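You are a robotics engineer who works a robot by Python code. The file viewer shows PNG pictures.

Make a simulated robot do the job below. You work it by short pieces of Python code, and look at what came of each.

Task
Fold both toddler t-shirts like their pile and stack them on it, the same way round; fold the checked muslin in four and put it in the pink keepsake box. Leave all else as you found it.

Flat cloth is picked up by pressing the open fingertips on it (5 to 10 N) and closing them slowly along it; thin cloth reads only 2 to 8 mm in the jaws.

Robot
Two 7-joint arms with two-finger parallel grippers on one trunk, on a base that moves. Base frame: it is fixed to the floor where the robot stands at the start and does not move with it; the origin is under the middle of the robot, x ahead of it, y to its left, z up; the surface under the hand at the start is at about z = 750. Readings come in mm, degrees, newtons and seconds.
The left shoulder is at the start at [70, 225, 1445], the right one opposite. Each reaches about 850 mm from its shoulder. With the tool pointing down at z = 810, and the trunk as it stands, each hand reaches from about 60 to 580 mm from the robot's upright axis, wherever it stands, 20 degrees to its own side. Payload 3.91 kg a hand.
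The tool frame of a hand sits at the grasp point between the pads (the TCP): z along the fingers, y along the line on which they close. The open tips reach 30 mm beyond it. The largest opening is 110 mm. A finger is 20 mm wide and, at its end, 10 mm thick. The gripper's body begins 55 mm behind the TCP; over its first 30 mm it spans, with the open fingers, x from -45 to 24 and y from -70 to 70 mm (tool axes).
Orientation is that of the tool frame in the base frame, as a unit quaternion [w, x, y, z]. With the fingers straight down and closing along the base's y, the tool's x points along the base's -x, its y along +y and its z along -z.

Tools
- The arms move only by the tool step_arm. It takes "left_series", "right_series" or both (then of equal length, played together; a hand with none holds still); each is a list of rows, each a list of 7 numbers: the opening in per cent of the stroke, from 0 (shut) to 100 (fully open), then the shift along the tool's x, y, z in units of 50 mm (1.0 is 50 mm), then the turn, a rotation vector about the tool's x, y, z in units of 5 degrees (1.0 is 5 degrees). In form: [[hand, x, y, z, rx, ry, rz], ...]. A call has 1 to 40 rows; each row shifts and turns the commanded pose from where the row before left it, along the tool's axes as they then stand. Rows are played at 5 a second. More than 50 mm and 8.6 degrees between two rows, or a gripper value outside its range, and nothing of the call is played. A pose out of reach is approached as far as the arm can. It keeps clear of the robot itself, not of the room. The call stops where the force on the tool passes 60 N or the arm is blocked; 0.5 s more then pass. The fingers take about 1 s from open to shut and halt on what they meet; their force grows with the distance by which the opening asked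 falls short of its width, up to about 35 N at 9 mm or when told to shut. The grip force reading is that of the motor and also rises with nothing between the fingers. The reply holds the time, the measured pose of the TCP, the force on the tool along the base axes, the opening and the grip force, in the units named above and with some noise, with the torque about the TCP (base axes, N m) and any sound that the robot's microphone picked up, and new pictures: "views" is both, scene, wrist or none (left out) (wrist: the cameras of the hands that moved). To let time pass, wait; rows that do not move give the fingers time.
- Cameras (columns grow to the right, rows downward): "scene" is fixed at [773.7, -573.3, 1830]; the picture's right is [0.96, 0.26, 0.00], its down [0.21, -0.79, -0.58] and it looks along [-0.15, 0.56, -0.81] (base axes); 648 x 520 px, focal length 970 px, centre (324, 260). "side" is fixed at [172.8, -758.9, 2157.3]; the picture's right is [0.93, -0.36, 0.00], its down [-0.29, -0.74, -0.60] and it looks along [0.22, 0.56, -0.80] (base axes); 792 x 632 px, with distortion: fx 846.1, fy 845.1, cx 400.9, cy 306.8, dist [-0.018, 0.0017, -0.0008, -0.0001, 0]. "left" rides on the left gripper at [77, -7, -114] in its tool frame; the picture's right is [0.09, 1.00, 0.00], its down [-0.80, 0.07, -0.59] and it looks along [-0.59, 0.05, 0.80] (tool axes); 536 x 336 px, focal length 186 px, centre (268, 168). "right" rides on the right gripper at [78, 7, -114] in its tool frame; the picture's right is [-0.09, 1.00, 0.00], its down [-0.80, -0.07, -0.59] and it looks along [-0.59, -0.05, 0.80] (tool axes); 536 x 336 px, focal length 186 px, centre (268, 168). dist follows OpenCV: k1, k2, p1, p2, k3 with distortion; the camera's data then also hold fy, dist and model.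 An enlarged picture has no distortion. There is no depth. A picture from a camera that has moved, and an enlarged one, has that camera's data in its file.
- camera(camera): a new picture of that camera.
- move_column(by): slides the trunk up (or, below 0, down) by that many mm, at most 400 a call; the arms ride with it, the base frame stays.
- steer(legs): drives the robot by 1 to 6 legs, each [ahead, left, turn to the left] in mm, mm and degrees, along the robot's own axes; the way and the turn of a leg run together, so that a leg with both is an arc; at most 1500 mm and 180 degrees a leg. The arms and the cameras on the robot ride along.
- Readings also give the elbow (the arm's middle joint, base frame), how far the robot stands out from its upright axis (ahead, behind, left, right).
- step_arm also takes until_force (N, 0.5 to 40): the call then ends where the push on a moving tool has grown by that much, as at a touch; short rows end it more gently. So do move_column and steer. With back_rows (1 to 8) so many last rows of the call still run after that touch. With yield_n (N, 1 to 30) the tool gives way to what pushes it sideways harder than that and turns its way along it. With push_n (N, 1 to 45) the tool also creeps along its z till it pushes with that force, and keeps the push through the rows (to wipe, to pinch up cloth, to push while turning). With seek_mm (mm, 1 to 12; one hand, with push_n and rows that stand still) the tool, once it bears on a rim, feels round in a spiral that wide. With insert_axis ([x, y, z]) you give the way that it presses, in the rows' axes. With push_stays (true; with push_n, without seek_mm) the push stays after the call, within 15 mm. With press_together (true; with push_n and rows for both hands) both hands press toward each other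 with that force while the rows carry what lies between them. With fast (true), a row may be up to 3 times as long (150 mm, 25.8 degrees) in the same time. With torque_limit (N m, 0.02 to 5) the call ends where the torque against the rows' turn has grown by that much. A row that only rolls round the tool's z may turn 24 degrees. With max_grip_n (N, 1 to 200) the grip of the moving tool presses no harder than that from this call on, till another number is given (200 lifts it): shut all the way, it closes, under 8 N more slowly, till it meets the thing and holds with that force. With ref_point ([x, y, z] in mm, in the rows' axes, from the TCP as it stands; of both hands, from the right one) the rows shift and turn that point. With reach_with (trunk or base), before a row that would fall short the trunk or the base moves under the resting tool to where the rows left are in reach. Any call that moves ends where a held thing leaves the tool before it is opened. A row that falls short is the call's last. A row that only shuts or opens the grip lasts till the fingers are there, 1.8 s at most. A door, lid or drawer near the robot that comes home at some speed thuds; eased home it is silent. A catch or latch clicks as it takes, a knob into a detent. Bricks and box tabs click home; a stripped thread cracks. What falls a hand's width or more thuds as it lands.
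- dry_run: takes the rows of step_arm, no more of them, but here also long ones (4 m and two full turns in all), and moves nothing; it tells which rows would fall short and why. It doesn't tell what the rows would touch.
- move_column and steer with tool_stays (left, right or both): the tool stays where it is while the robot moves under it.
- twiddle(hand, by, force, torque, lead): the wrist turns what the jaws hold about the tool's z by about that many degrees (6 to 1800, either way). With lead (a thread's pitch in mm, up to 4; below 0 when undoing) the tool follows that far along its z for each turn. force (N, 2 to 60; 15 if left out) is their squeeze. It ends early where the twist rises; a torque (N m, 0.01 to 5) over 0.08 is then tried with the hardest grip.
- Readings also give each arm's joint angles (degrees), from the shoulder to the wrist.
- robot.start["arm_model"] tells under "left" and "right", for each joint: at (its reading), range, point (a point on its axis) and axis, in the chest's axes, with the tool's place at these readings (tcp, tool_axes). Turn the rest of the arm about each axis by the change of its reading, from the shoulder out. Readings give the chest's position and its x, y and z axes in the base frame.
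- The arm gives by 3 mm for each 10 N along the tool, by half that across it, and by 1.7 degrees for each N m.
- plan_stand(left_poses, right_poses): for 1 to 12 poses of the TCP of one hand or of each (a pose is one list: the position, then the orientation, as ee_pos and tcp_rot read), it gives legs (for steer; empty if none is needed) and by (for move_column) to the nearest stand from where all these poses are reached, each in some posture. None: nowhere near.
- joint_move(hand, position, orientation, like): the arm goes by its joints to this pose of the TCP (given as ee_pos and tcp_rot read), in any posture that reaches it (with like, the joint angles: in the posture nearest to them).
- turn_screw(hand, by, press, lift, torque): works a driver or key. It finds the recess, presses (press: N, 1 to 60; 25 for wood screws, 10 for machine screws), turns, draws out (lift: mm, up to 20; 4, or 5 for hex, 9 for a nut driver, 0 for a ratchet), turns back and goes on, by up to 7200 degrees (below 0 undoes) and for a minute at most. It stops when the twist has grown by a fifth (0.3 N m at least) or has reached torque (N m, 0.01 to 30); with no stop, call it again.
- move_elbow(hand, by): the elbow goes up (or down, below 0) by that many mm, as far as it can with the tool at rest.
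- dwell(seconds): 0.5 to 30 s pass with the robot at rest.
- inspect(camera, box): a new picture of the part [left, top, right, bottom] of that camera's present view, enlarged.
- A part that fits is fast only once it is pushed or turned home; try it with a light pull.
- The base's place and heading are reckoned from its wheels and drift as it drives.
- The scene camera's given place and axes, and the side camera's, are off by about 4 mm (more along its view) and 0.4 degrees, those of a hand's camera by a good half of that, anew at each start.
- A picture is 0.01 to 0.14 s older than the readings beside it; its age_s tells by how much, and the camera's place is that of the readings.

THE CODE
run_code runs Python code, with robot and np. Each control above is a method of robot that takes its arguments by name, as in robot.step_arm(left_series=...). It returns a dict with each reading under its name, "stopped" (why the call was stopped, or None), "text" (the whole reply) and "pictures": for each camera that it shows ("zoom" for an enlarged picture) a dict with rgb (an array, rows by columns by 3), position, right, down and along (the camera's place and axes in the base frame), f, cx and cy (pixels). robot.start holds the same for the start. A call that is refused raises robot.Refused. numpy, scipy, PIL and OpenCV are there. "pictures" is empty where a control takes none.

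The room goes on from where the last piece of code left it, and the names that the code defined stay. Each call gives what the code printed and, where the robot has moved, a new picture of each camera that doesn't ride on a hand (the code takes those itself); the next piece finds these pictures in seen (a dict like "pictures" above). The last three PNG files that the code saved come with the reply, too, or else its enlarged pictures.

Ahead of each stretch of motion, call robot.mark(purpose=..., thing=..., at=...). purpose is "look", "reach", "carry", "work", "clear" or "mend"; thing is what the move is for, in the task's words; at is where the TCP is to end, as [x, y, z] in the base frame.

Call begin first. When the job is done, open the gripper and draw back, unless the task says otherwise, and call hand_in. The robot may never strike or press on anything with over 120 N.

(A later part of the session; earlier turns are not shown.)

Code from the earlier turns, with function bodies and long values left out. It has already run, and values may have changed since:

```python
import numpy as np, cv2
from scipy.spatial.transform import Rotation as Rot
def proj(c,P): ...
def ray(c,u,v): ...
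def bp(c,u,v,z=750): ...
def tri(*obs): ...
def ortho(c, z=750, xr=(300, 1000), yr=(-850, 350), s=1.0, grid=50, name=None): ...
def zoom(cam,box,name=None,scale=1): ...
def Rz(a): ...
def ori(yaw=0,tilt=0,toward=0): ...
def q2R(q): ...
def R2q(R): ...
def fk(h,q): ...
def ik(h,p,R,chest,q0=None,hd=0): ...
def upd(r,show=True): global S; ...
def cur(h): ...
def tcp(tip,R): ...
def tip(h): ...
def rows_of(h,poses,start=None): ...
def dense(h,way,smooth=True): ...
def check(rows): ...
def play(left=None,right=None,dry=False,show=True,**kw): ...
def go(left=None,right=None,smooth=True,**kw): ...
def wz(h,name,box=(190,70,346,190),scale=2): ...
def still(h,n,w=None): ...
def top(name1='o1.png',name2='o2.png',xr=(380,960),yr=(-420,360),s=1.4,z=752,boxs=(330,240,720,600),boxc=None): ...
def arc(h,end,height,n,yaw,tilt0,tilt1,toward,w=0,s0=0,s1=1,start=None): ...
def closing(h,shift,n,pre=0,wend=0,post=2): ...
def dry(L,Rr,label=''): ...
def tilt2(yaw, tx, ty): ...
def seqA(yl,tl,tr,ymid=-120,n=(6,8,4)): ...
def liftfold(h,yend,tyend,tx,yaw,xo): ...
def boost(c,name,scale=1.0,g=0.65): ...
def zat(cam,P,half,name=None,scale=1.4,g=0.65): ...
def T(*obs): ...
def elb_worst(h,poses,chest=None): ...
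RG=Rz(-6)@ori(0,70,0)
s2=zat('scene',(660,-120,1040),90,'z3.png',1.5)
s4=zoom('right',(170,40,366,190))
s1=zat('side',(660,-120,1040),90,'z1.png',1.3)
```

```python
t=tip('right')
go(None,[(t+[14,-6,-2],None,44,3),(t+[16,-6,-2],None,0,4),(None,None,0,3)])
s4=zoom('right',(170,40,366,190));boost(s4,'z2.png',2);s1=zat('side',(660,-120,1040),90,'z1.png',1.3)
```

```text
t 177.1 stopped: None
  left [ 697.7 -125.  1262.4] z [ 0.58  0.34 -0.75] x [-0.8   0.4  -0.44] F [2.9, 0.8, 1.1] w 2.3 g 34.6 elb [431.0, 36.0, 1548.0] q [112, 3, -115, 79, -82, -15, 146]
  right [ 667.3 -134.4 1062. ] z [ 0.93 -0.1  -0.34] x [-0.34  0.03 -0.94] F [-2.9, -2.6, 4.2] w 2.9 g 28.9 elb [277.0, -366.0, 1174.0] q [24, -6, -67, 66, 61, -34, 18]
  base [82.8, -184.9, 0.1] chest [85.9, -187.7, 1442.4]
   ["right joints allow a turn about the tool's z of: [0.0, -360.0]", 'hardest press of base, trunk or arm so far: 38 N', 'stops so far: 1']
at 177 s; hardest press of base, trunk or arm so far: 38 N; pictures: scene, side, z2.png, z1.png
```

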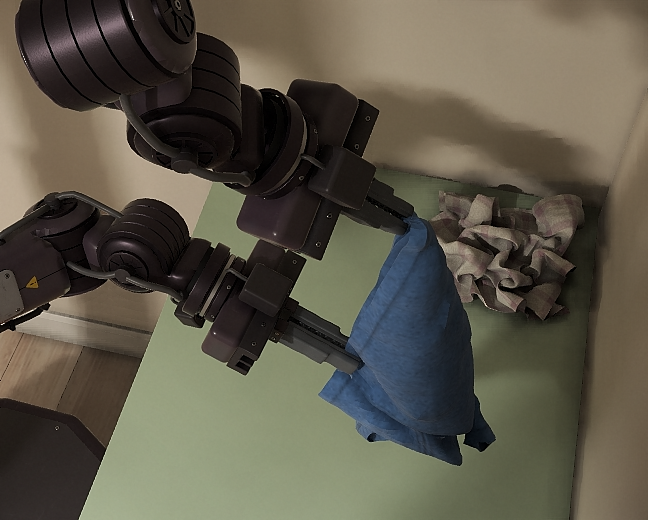

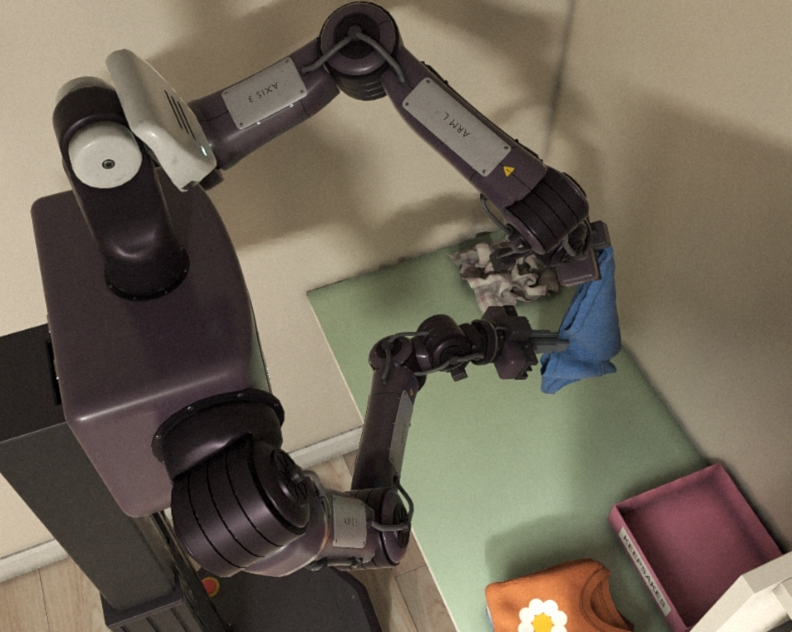

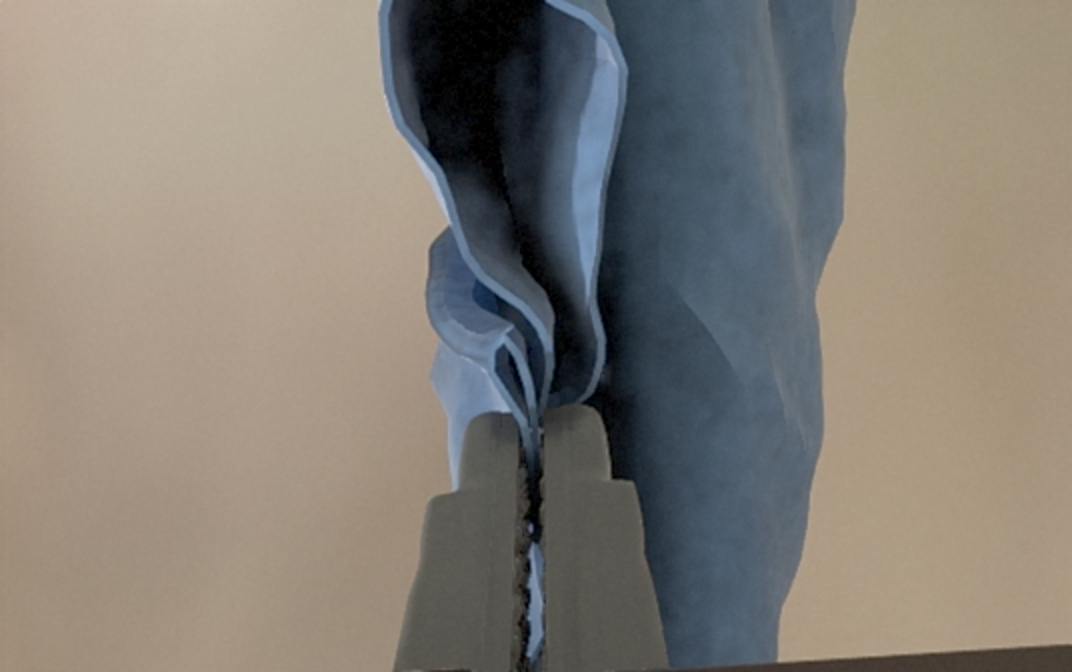

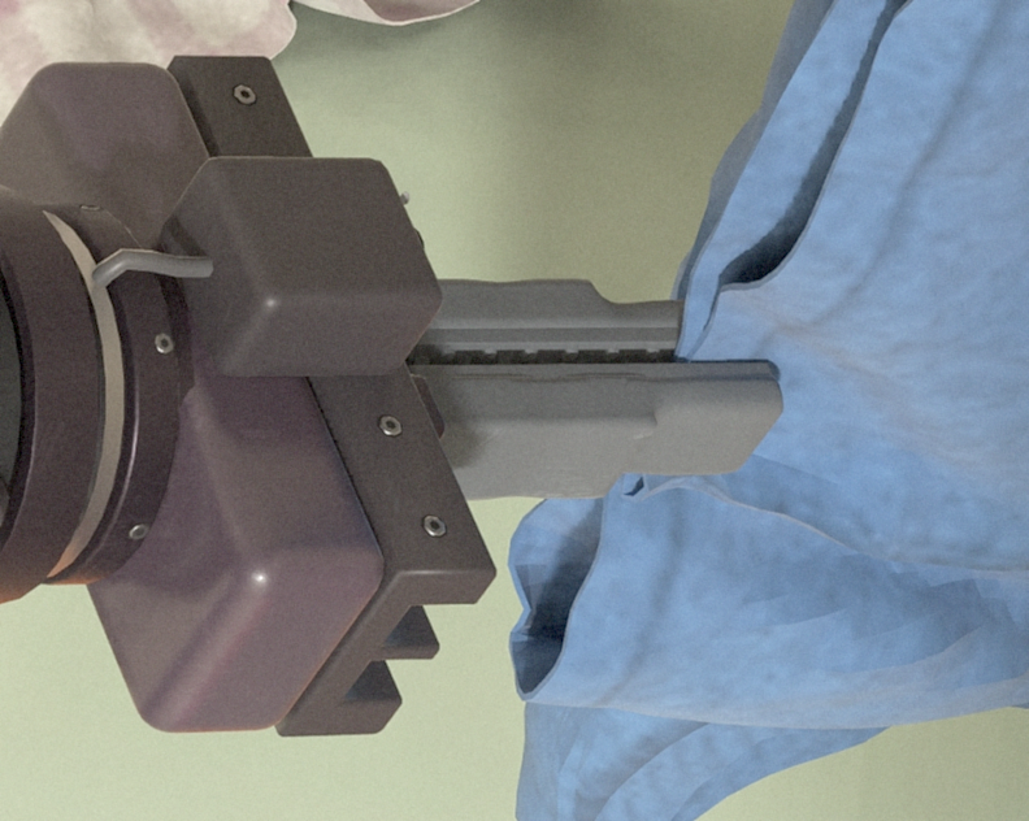

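```python
RL1=ori(-90,42,0);RR1=ori(90,42,0)
tl,tr=tip('left'),tip('right');d0=np.linalg.norm(tl-tr);print(d0)
def slerp(Ra,Rb,s): return Ra@Rot.from_rotvec(Rot.from_matrix(Ra.T@Rb).as_rotvec()*s).as_matrix()
Ra,Rb=cur('left')[1],cur('right')[1]
L=[];Rr=[];n=14
u0=(tr-tl)/d0
for i in range(1,n+1):
    s=i/n;pl=tl+(np.array([715,-15,1215])-tl)*s
    u=u0*np.sin((1-s)*1.45)+np.array([0,-1,0])*np.sin(s*1.45);u/=np.linalg.norm(u)
    L.append((pl,slerp(Ra,RL1,s),0,1));Rr.append((pl+u*(d0-2),slerp(Rb,RR1,s),0,1))
print(elb_worst('left',dense('left',L)),elb_worst('right',dense('right',Rr)));r=go(L,Rr,dry=True)
if 'every row' in r['text'] and min(elb_worst('left',dense('left',L)))>5 and min(elb_worst('right',dense('right',Rr)))>5:
    robot.mark(purpose='work',thing='blue t-shirt',at=[695,-203,1237])
    go(L,Rr);robot.dwell(seconds=0.5)
    s1=zat('side',(715,-110,1030),260,'z1.png',1.3);s2=zat('scene',(715,-110,1030),260,'z3.png',1.5)
    s4=zoom('left',(0,0,400,250));boost(s4,'z2.png',2);s4['sc']=2
```

```text
190.61674081487166
[148, 137, 126, 115, 104, 93, 83, 73, 64, 55, 46, 38, 31, 25] [155, 136, 119, 103, 90, 78, 68, 61, 56, 53, 53, 56, 62, 71]
{'left_series': (np.float64(8.1), np.float64(4.8), 14), 'right_series': (np.float64(19.5), np.float64(6.9), 14)}
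every row is in reach
t 180.9 stopped: None
  left [ 695.   -15.9 1238.5] z [ 0.67 -0.   -0.74] x [0. 1. 0.] F [1.9, 1.2, 0.5] w 2.3 g 35.1 elb [371.0, 212.0, 1545.0] q [118, 39, -125, 106, -49, -22, 62]
  right [ 694.1 -203.8 1238.2] z [ 0.67 -0.   -0.74] x [-0. -1.  0.] F [-2.0, -0.9, 1.7] w 2.9 g 28.3 elb [339.0, -427.0, 1209.0] q [36, 5, -35, 98, -15, -90, -40]
  base [82.8, -184.9, 0.1] chest [86.1, -187.7, 1442.3]
   ["left joints allow a turn about the tool's z of: [240.0, -120.0]", "right joints allow a turn about the tool's z of: [300.0, -190.0]", 'hardest press of base, trunk or arm so far: 38 N', 'stops so far: 1']
at 182 s; hardest press of base, trunk or arm so far: 38 N; pictures: scene, side, z1.png, z3.png, z2.png
```

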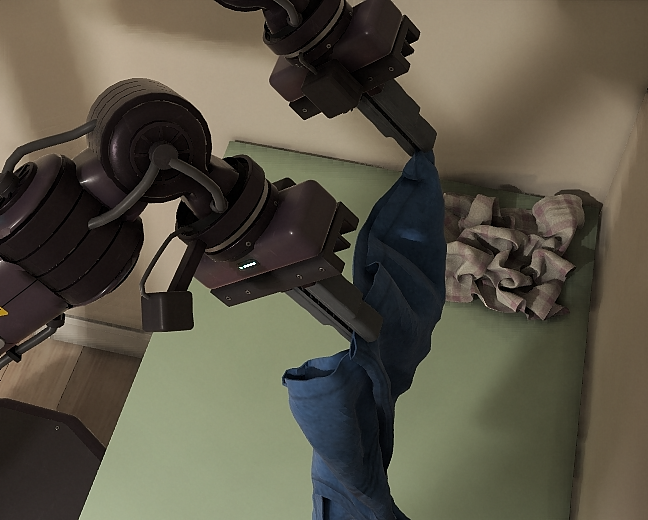

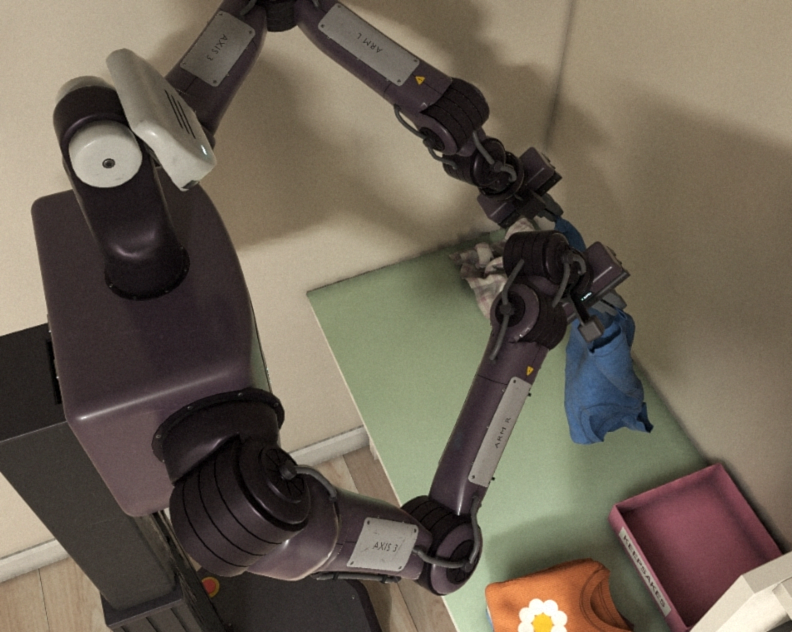

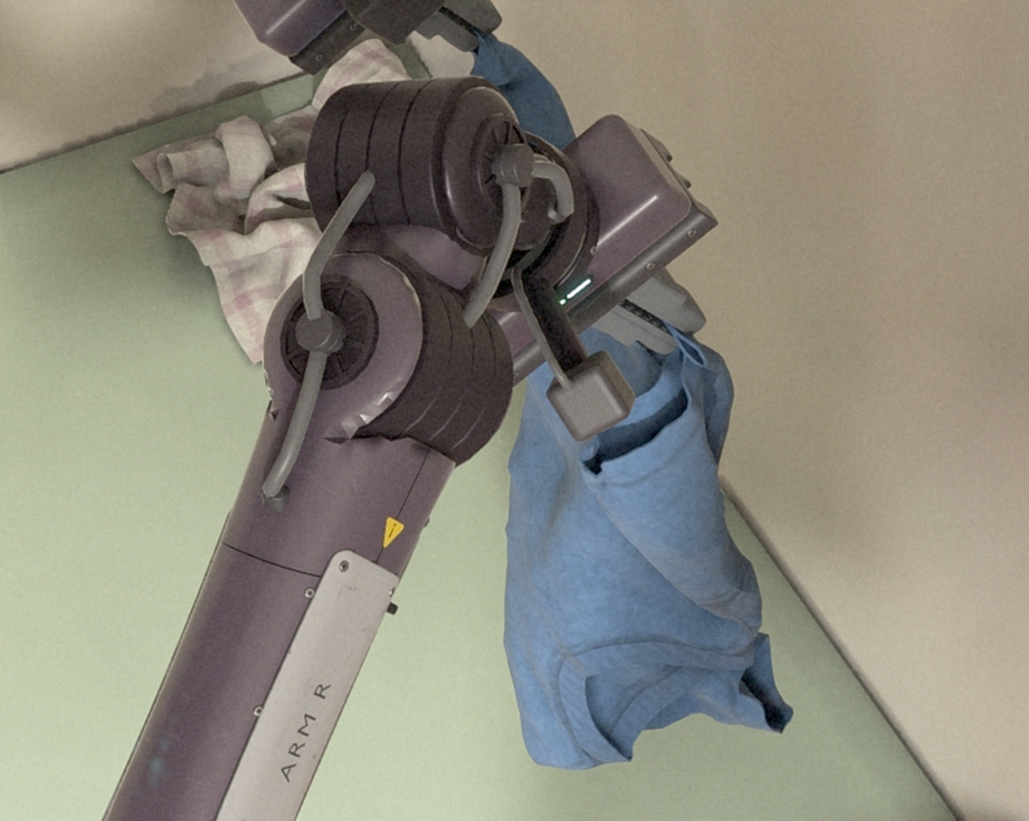

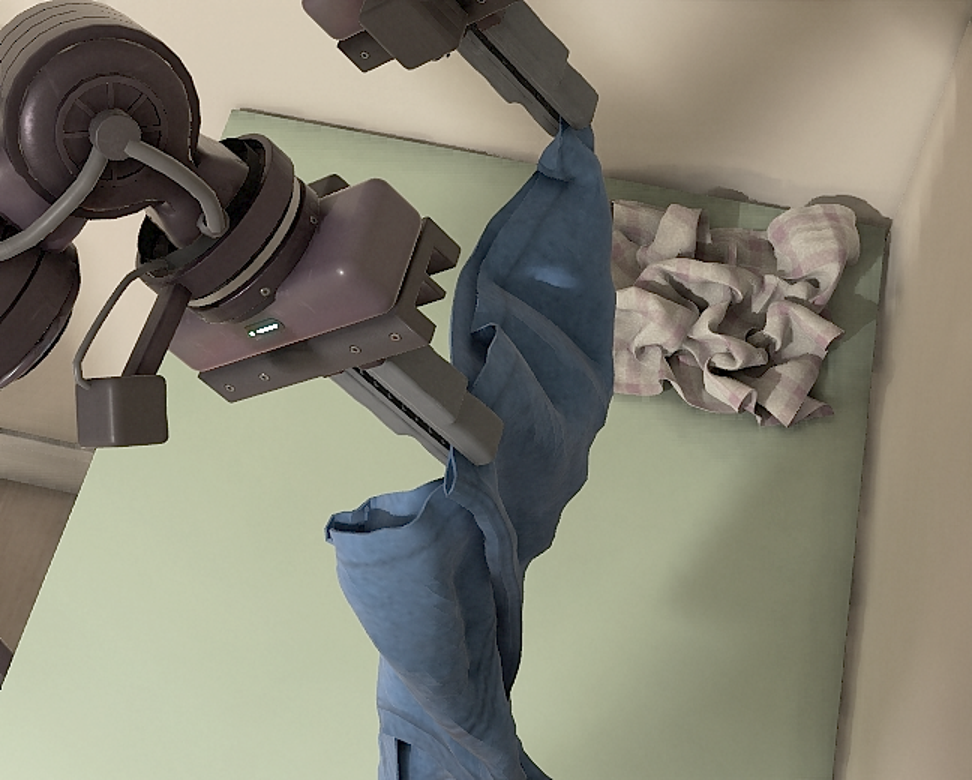

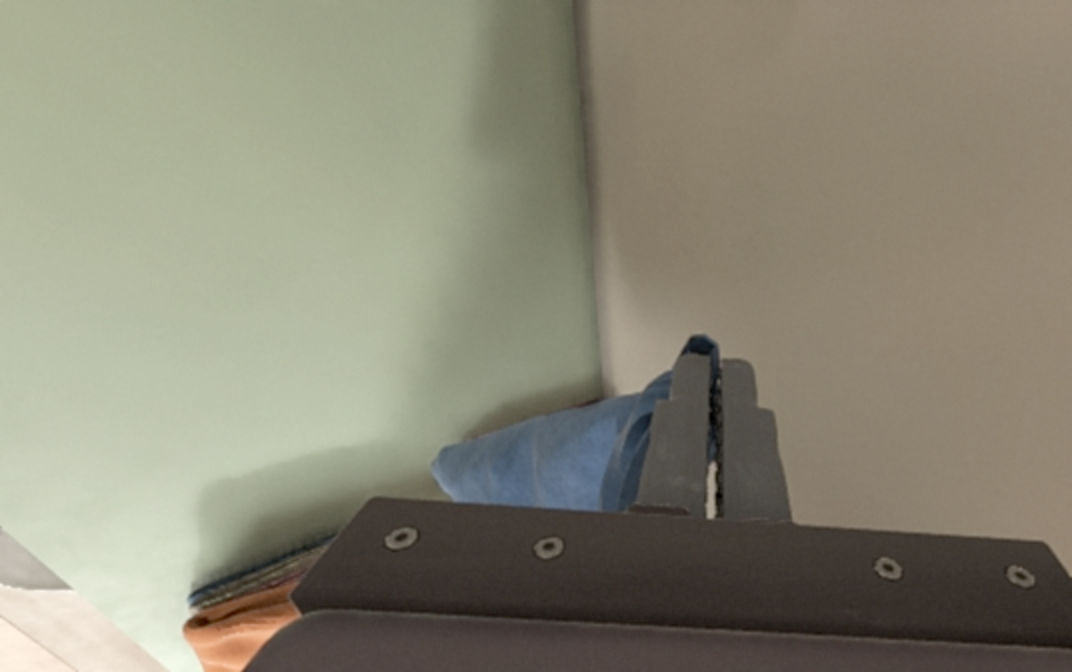

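```python
s4=zoom('right',(150,30,400,190));boost(s4,'z2.png',2);s4['sc']=2
s2=zat('scene',tip('right'),45,'z3.png',1.5);s1=zat('side',tip('right'),45,'z1.png',1.3)
```

```text
at 182 s; hardest press of base, trunk or arm so far: 38 N; pictures: z2.png, z3.png, z1.png
```

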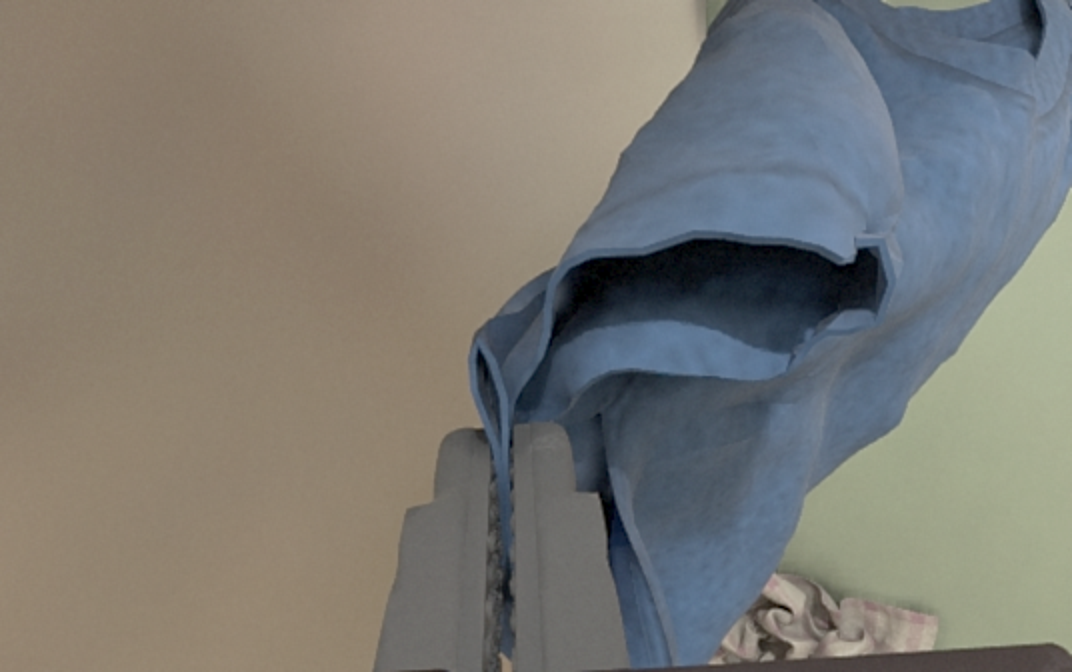

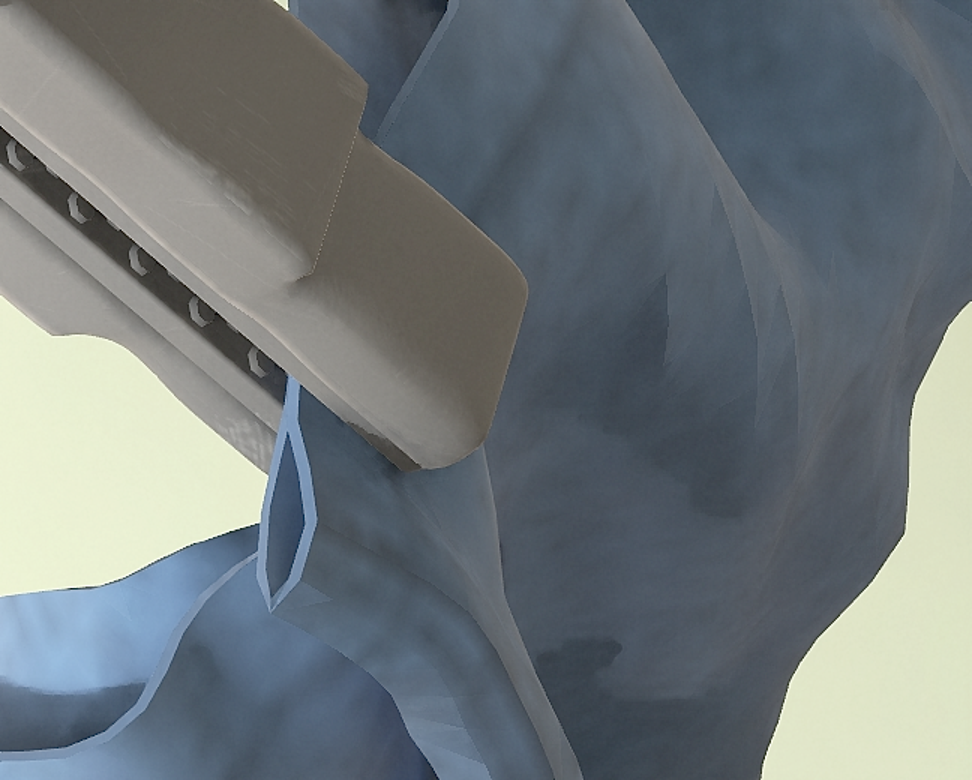

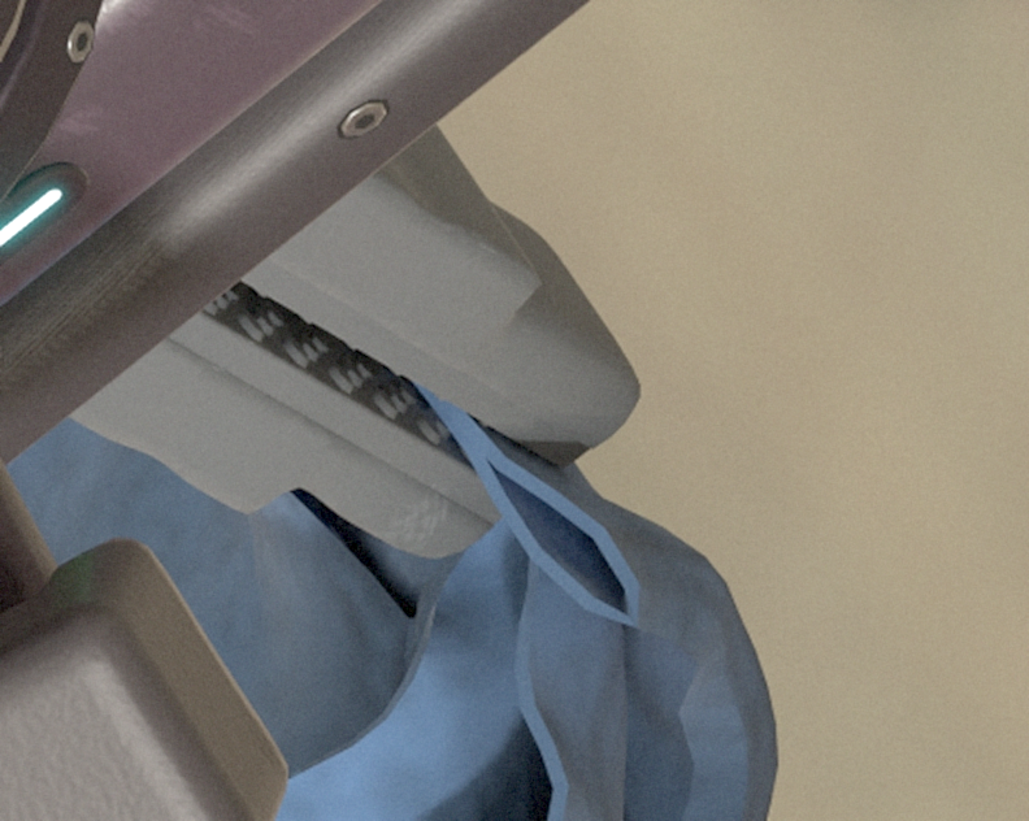

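```python
robot.mark(purpose='mend',thing='blue t-shirt',at=[694,-250,1238])
t=tip('right')
go(None,[(t+[0,-45,0],None,0,9)],until_force=6)
print(np.linalg.norm(tip('left')-tip('right')))
s4=zoom('right',(150,0,450,210));boost(s4,'z2.png',2);s2=zat('scene',(715,-130,1100),230,'z3.png',1.5)
```

```text
t 184.7 stopped: None
  left [ 694.9  -15.6 1238.4] z [ 0.67 -0.   -0.74] x [0. 1. 0.] F [2.2, 0.6, 0.6] w 2.3 g 35.0 elb [371.0, 212.0, 1545.0] q [118, 39, -125, 106, -49, -22, 62]
  right [ 694.5 -248.5 1238.1] z [ 0.67 -0.   -0.74] x [-0. -1. -0.] F [-1.1, -0.1, 1.4] w 2.9 g 27.9 elb [320.0, -437.0, 1196.0] q [31, 6, -28, 102, -17, -89, -44]
  base [82.8, -184.9, 0.1] chest [85.9, -187.4, 1442.3]
   ["right joints allow a turn about the tool's z of: [300.0, -180.0]", 'hardest press of base, trunk or arm so far: 38 N', 'stops so far: 1']
232.9706280278588
at 185 s; hardest press of base, trunk or arm so far: 38 N; pictures: scene, side, z2.png, z3.png
```

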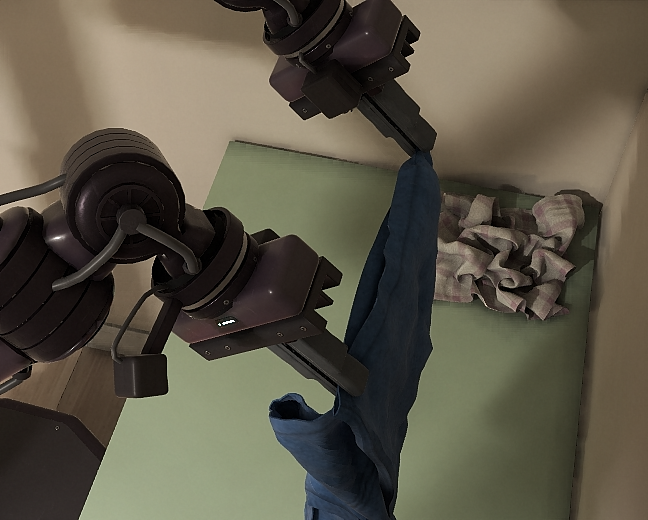

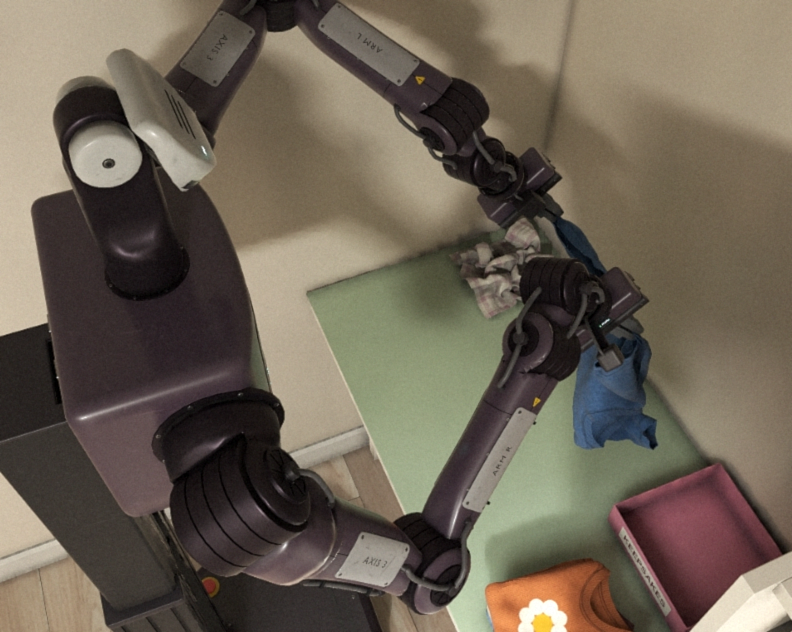

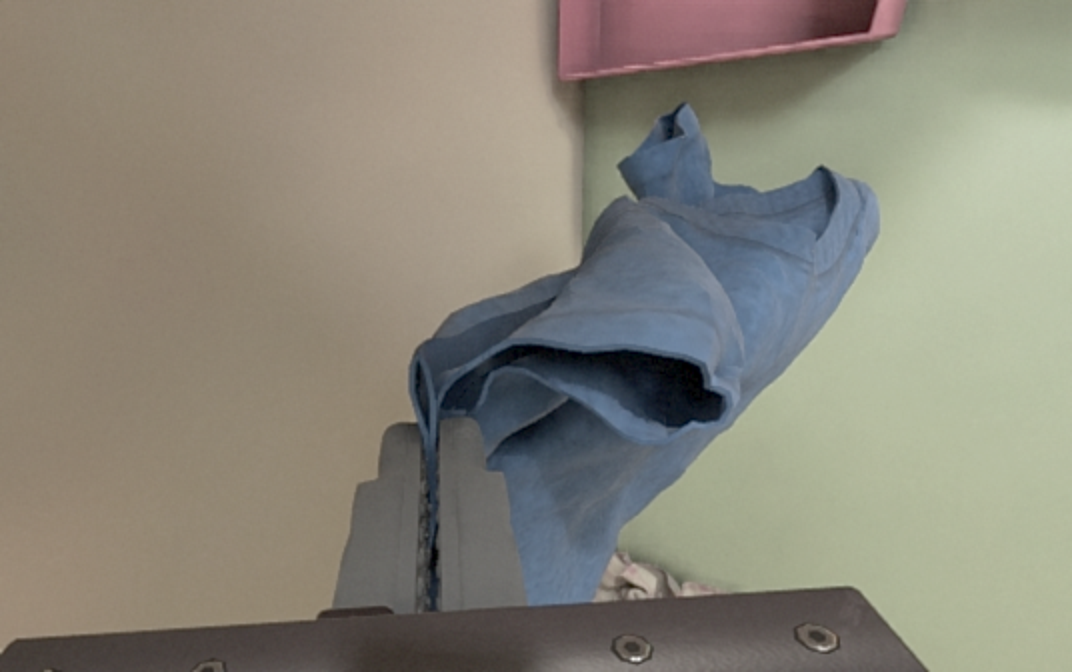

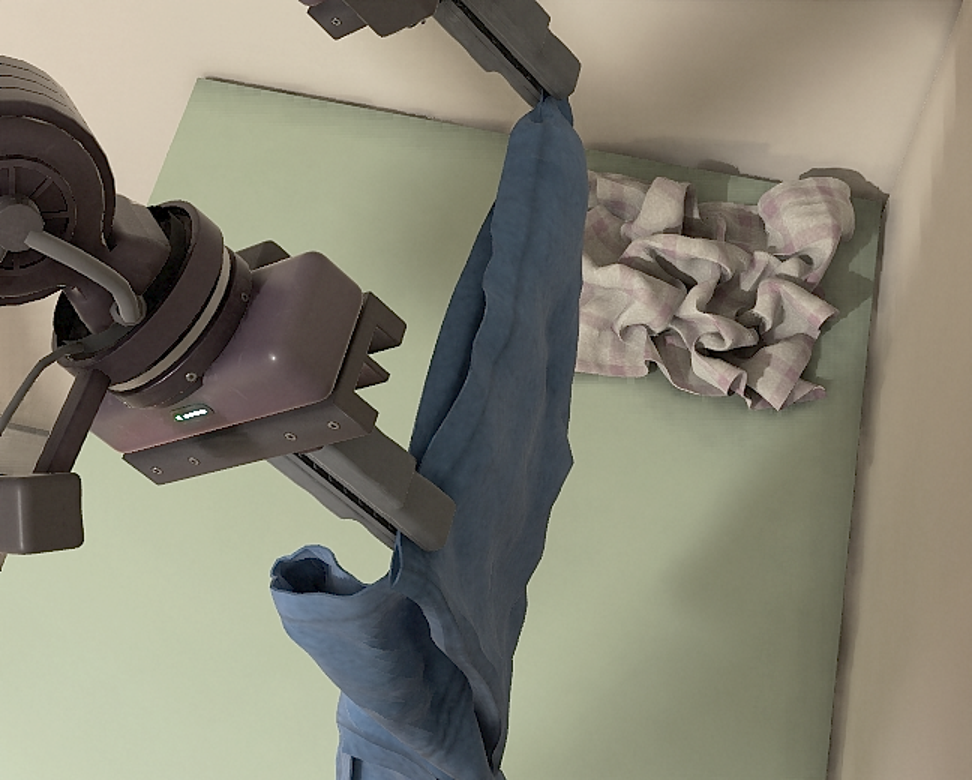

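```python
t=tip('right')
go(None,[(t+[0,-28,0],None,0,8)],until_force=6)
print(np.linalg.norm(tip('left')-tip('right')))
s4=zoom('right',(150,0,450,210));boost(s4,'z2.png',2);s2=zat('scene',(715,-130,1100),230,'z3.png',1.5)
```

```text
t 187.0 stopped: None
  left [ 695.   -17.5 1237.9] z [ 0.67 -0.01 -0.74] x [ 0.01  1.   -0.01] F [2.5, -4.4, 0.6] w 2.3 g 34.6 elb [371.0, 212.0, 1545.0] q [117, 39, -125, 106, -49, -22, 62]
  right [ 694.1 -274.6 1237.7] z [ 0.67  0.   -0.74] x [ 0. -1. -0.] F [-1.3, 5.0, 2.6] w 2.9 g 29.1 elb [308.0, -439.0, 1188.0] q [28, 6, -22, 104, -19, -88, -47]
  base [82.8, -184.9, 0.1] chest [86.0, -187.4, 1442.3]
   ["right joints allow a turn about the tool's z of: [300.0, -180.0]", 'hardest press of base, trunk or arm so far: 38 N', 'stops so far: 1']
256.69950413823665
at 188 s; hardest press of base, trunk or arm so far: 38 N; pictures: scene, side, z2.png, z3.png
```

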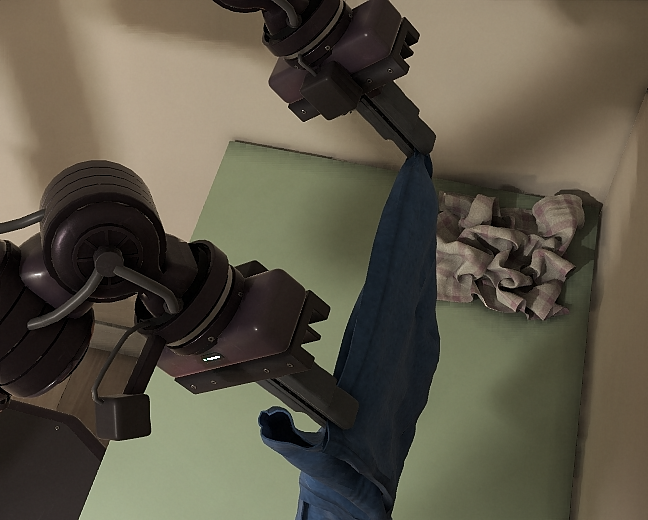

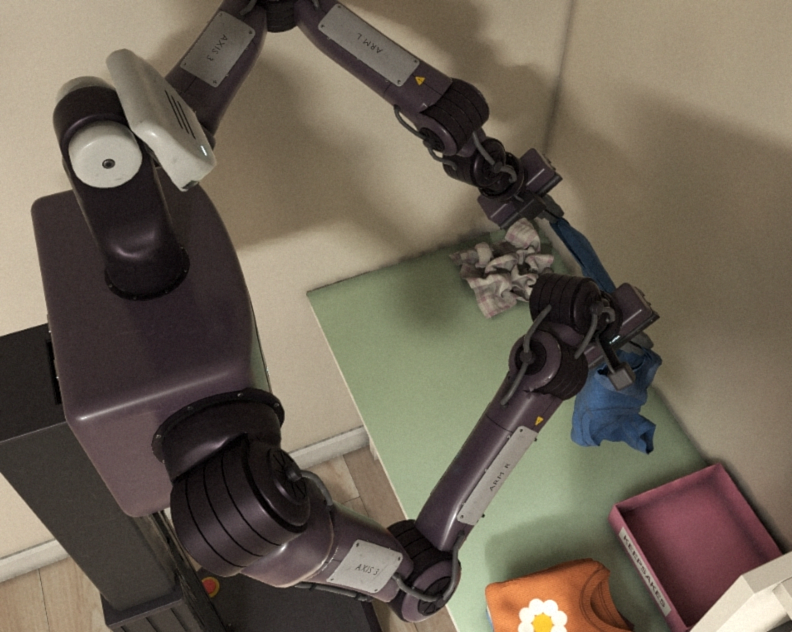

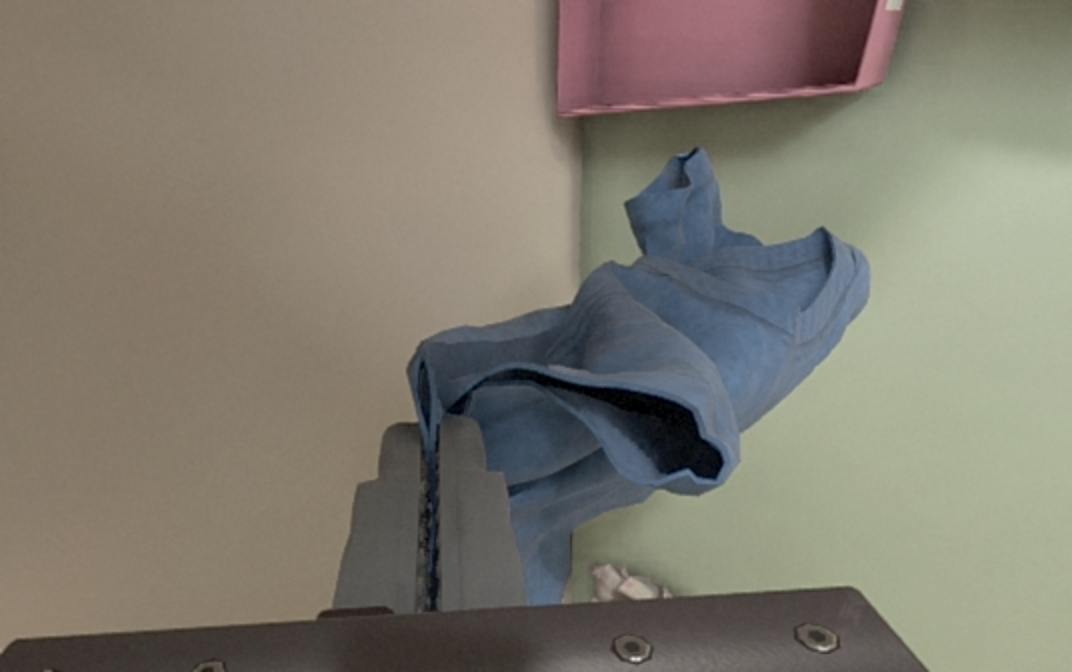

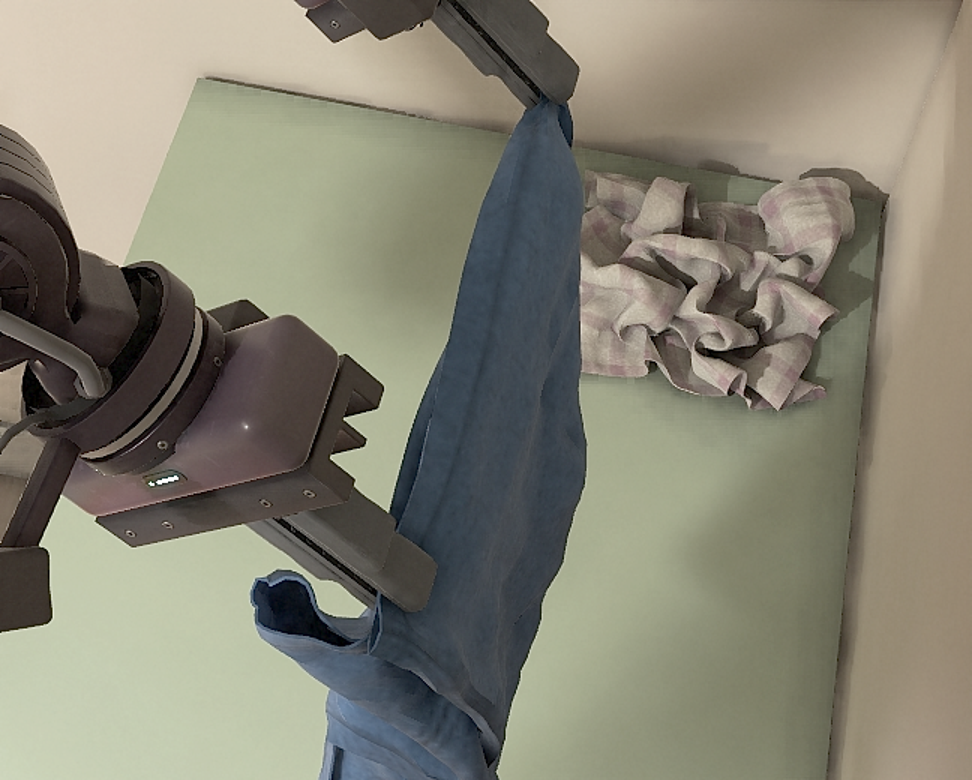

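```python
t=tip('right')
go(None,[(t,None,0,3),(t+[0,-5,0],None,0,3)],max_grip_n=3)
print(np.linalg.norm(tip('left')-tip('right')))
s4=zoom('right',(150,0,450,210));boost(s4,'z2.png',2);s2=zat('scene',(715,-130,1100),230,'z3.png',1.5)
```

```text
t 189.1 stopped: None
  left [ 695.   -17.3 1237.9] z [ 0.67 -0.01 -0.74] x [ 0.01  1.   -0.01] F [1.3, -4.4, 1.2] w 2.3 g 35.2 elb [371.0, 212.0, 1545.0] q [117, 39, -125, 106, -49, -22, 62]
  right [ 694.7 -279.7 1238. ] z [ 0.67  0.   -0.74] x [ 0. -1. -0.] F [-2.3, 4.7, 1.9] w 3.8 g 3.8 elb [306.0, -439.0, 1187.0] q [28, 6, -21, 104, -20, -88, -48]
  base [82.8, -184.9, 0.1] chest [86.0, -187.4, 1442.3]
   ["right joints allow a turn about the tool's z of: [300.0, -180.0]", 'hardest press of base, trunk or arm so far: 38 N', 'stops so far: 1']
262.0468077082167
at 189 s; hardest press of base, trunk or arm so far: 38 N; pictures: scene, side, z2.png, z3.png
```

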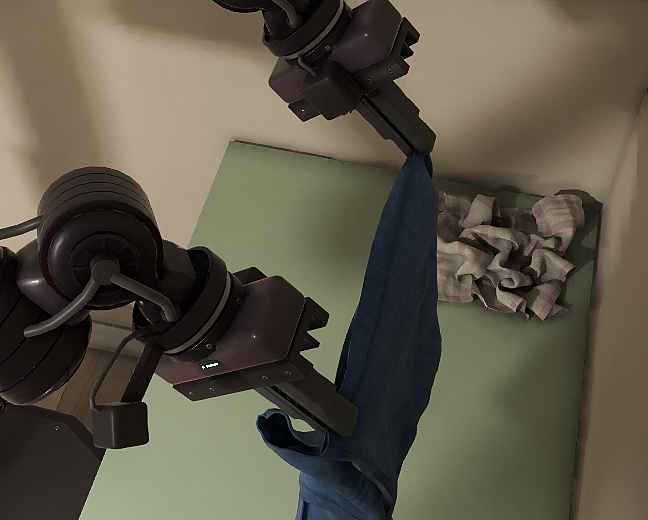

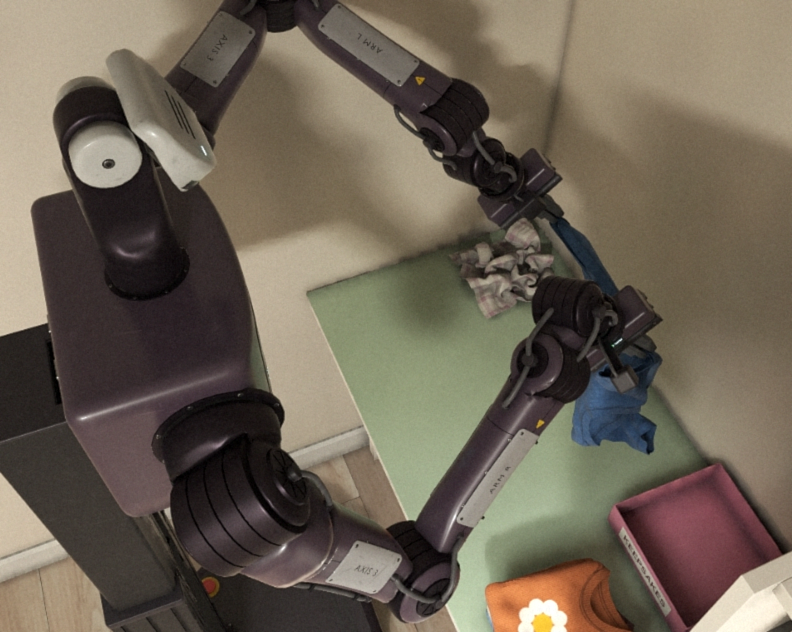

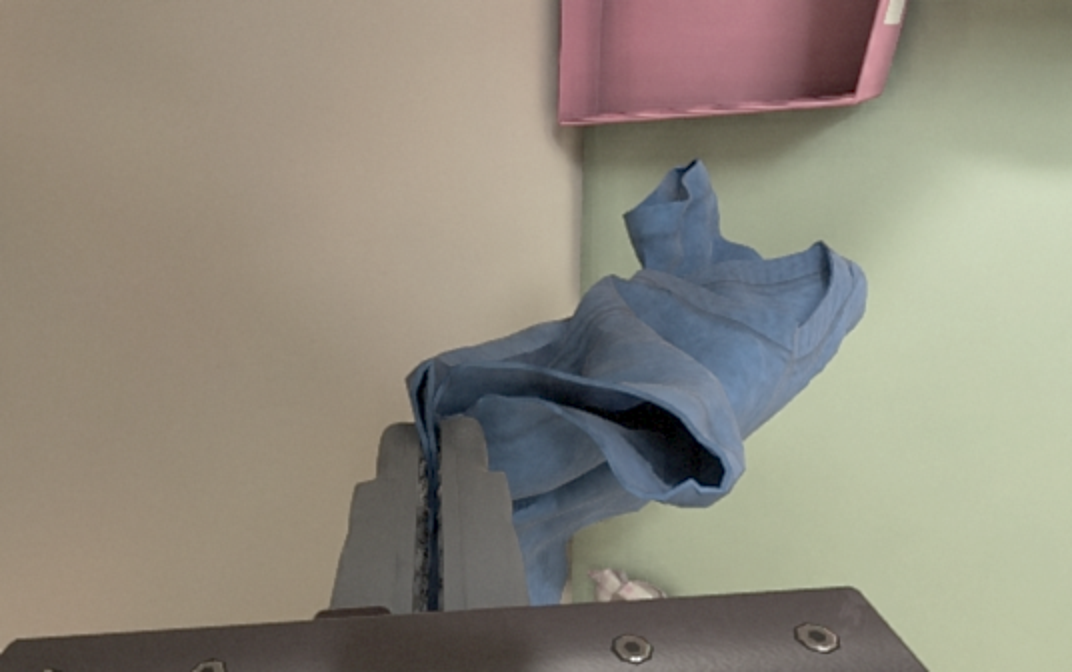

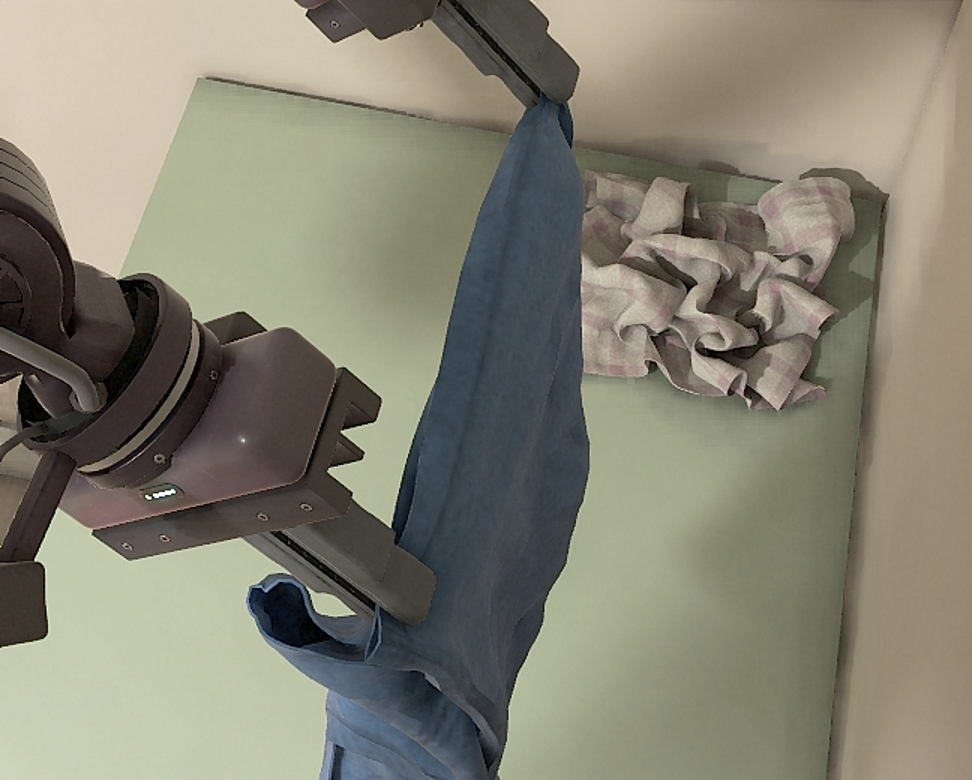

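```python
t=tip('right')
go(None,[(t+[0,-10,0],None,0,5)])
print(np.linalg.norm(tip('left')-tip('right')))
s4=zoom('right',(150,0,450,210));boost(s4,'z2.png',2);s2=zat('scene',(715,-130,1100),230,'z3.png',1.5)
```

```text
t 190.6 stopped: None
  left [ 694.8  -17.6 1238.2] z [ 0.67 -0.01 -0.74] x [ 0.01  1.   -0.01] F [2.1, -5.1, 1.0] w 2.3 g 34.9 elb [371.0, 213.0, 1545.0] q [117, 39, -125, 106, -49, -22, 62]
  right [ 694.2 -289.  1238. ] z [ 0.67  0.   -0.74] x [ 0. -1. -0.] F [-2.9, 5.1, 2.0] w 3.5 g 3.6 elb [302.1, -439.0, 1185.0] q [27, 6, -20, 105, -20, -88, -49]
  base [82.8, -184.9, 0.1] chest [85.9, -187.3, 1442.3]
   ["right joints allow a turn about the tool's z of: [310.0, -180.0]", 'hardest press of base, trunk or arm so far: 38 N', 'stops so far: 1']
271.00762159220096
at 191 s; hardest press of base, trunk or arm so far: 38 N; pictures: scene, side, z2.png, z3.png
```

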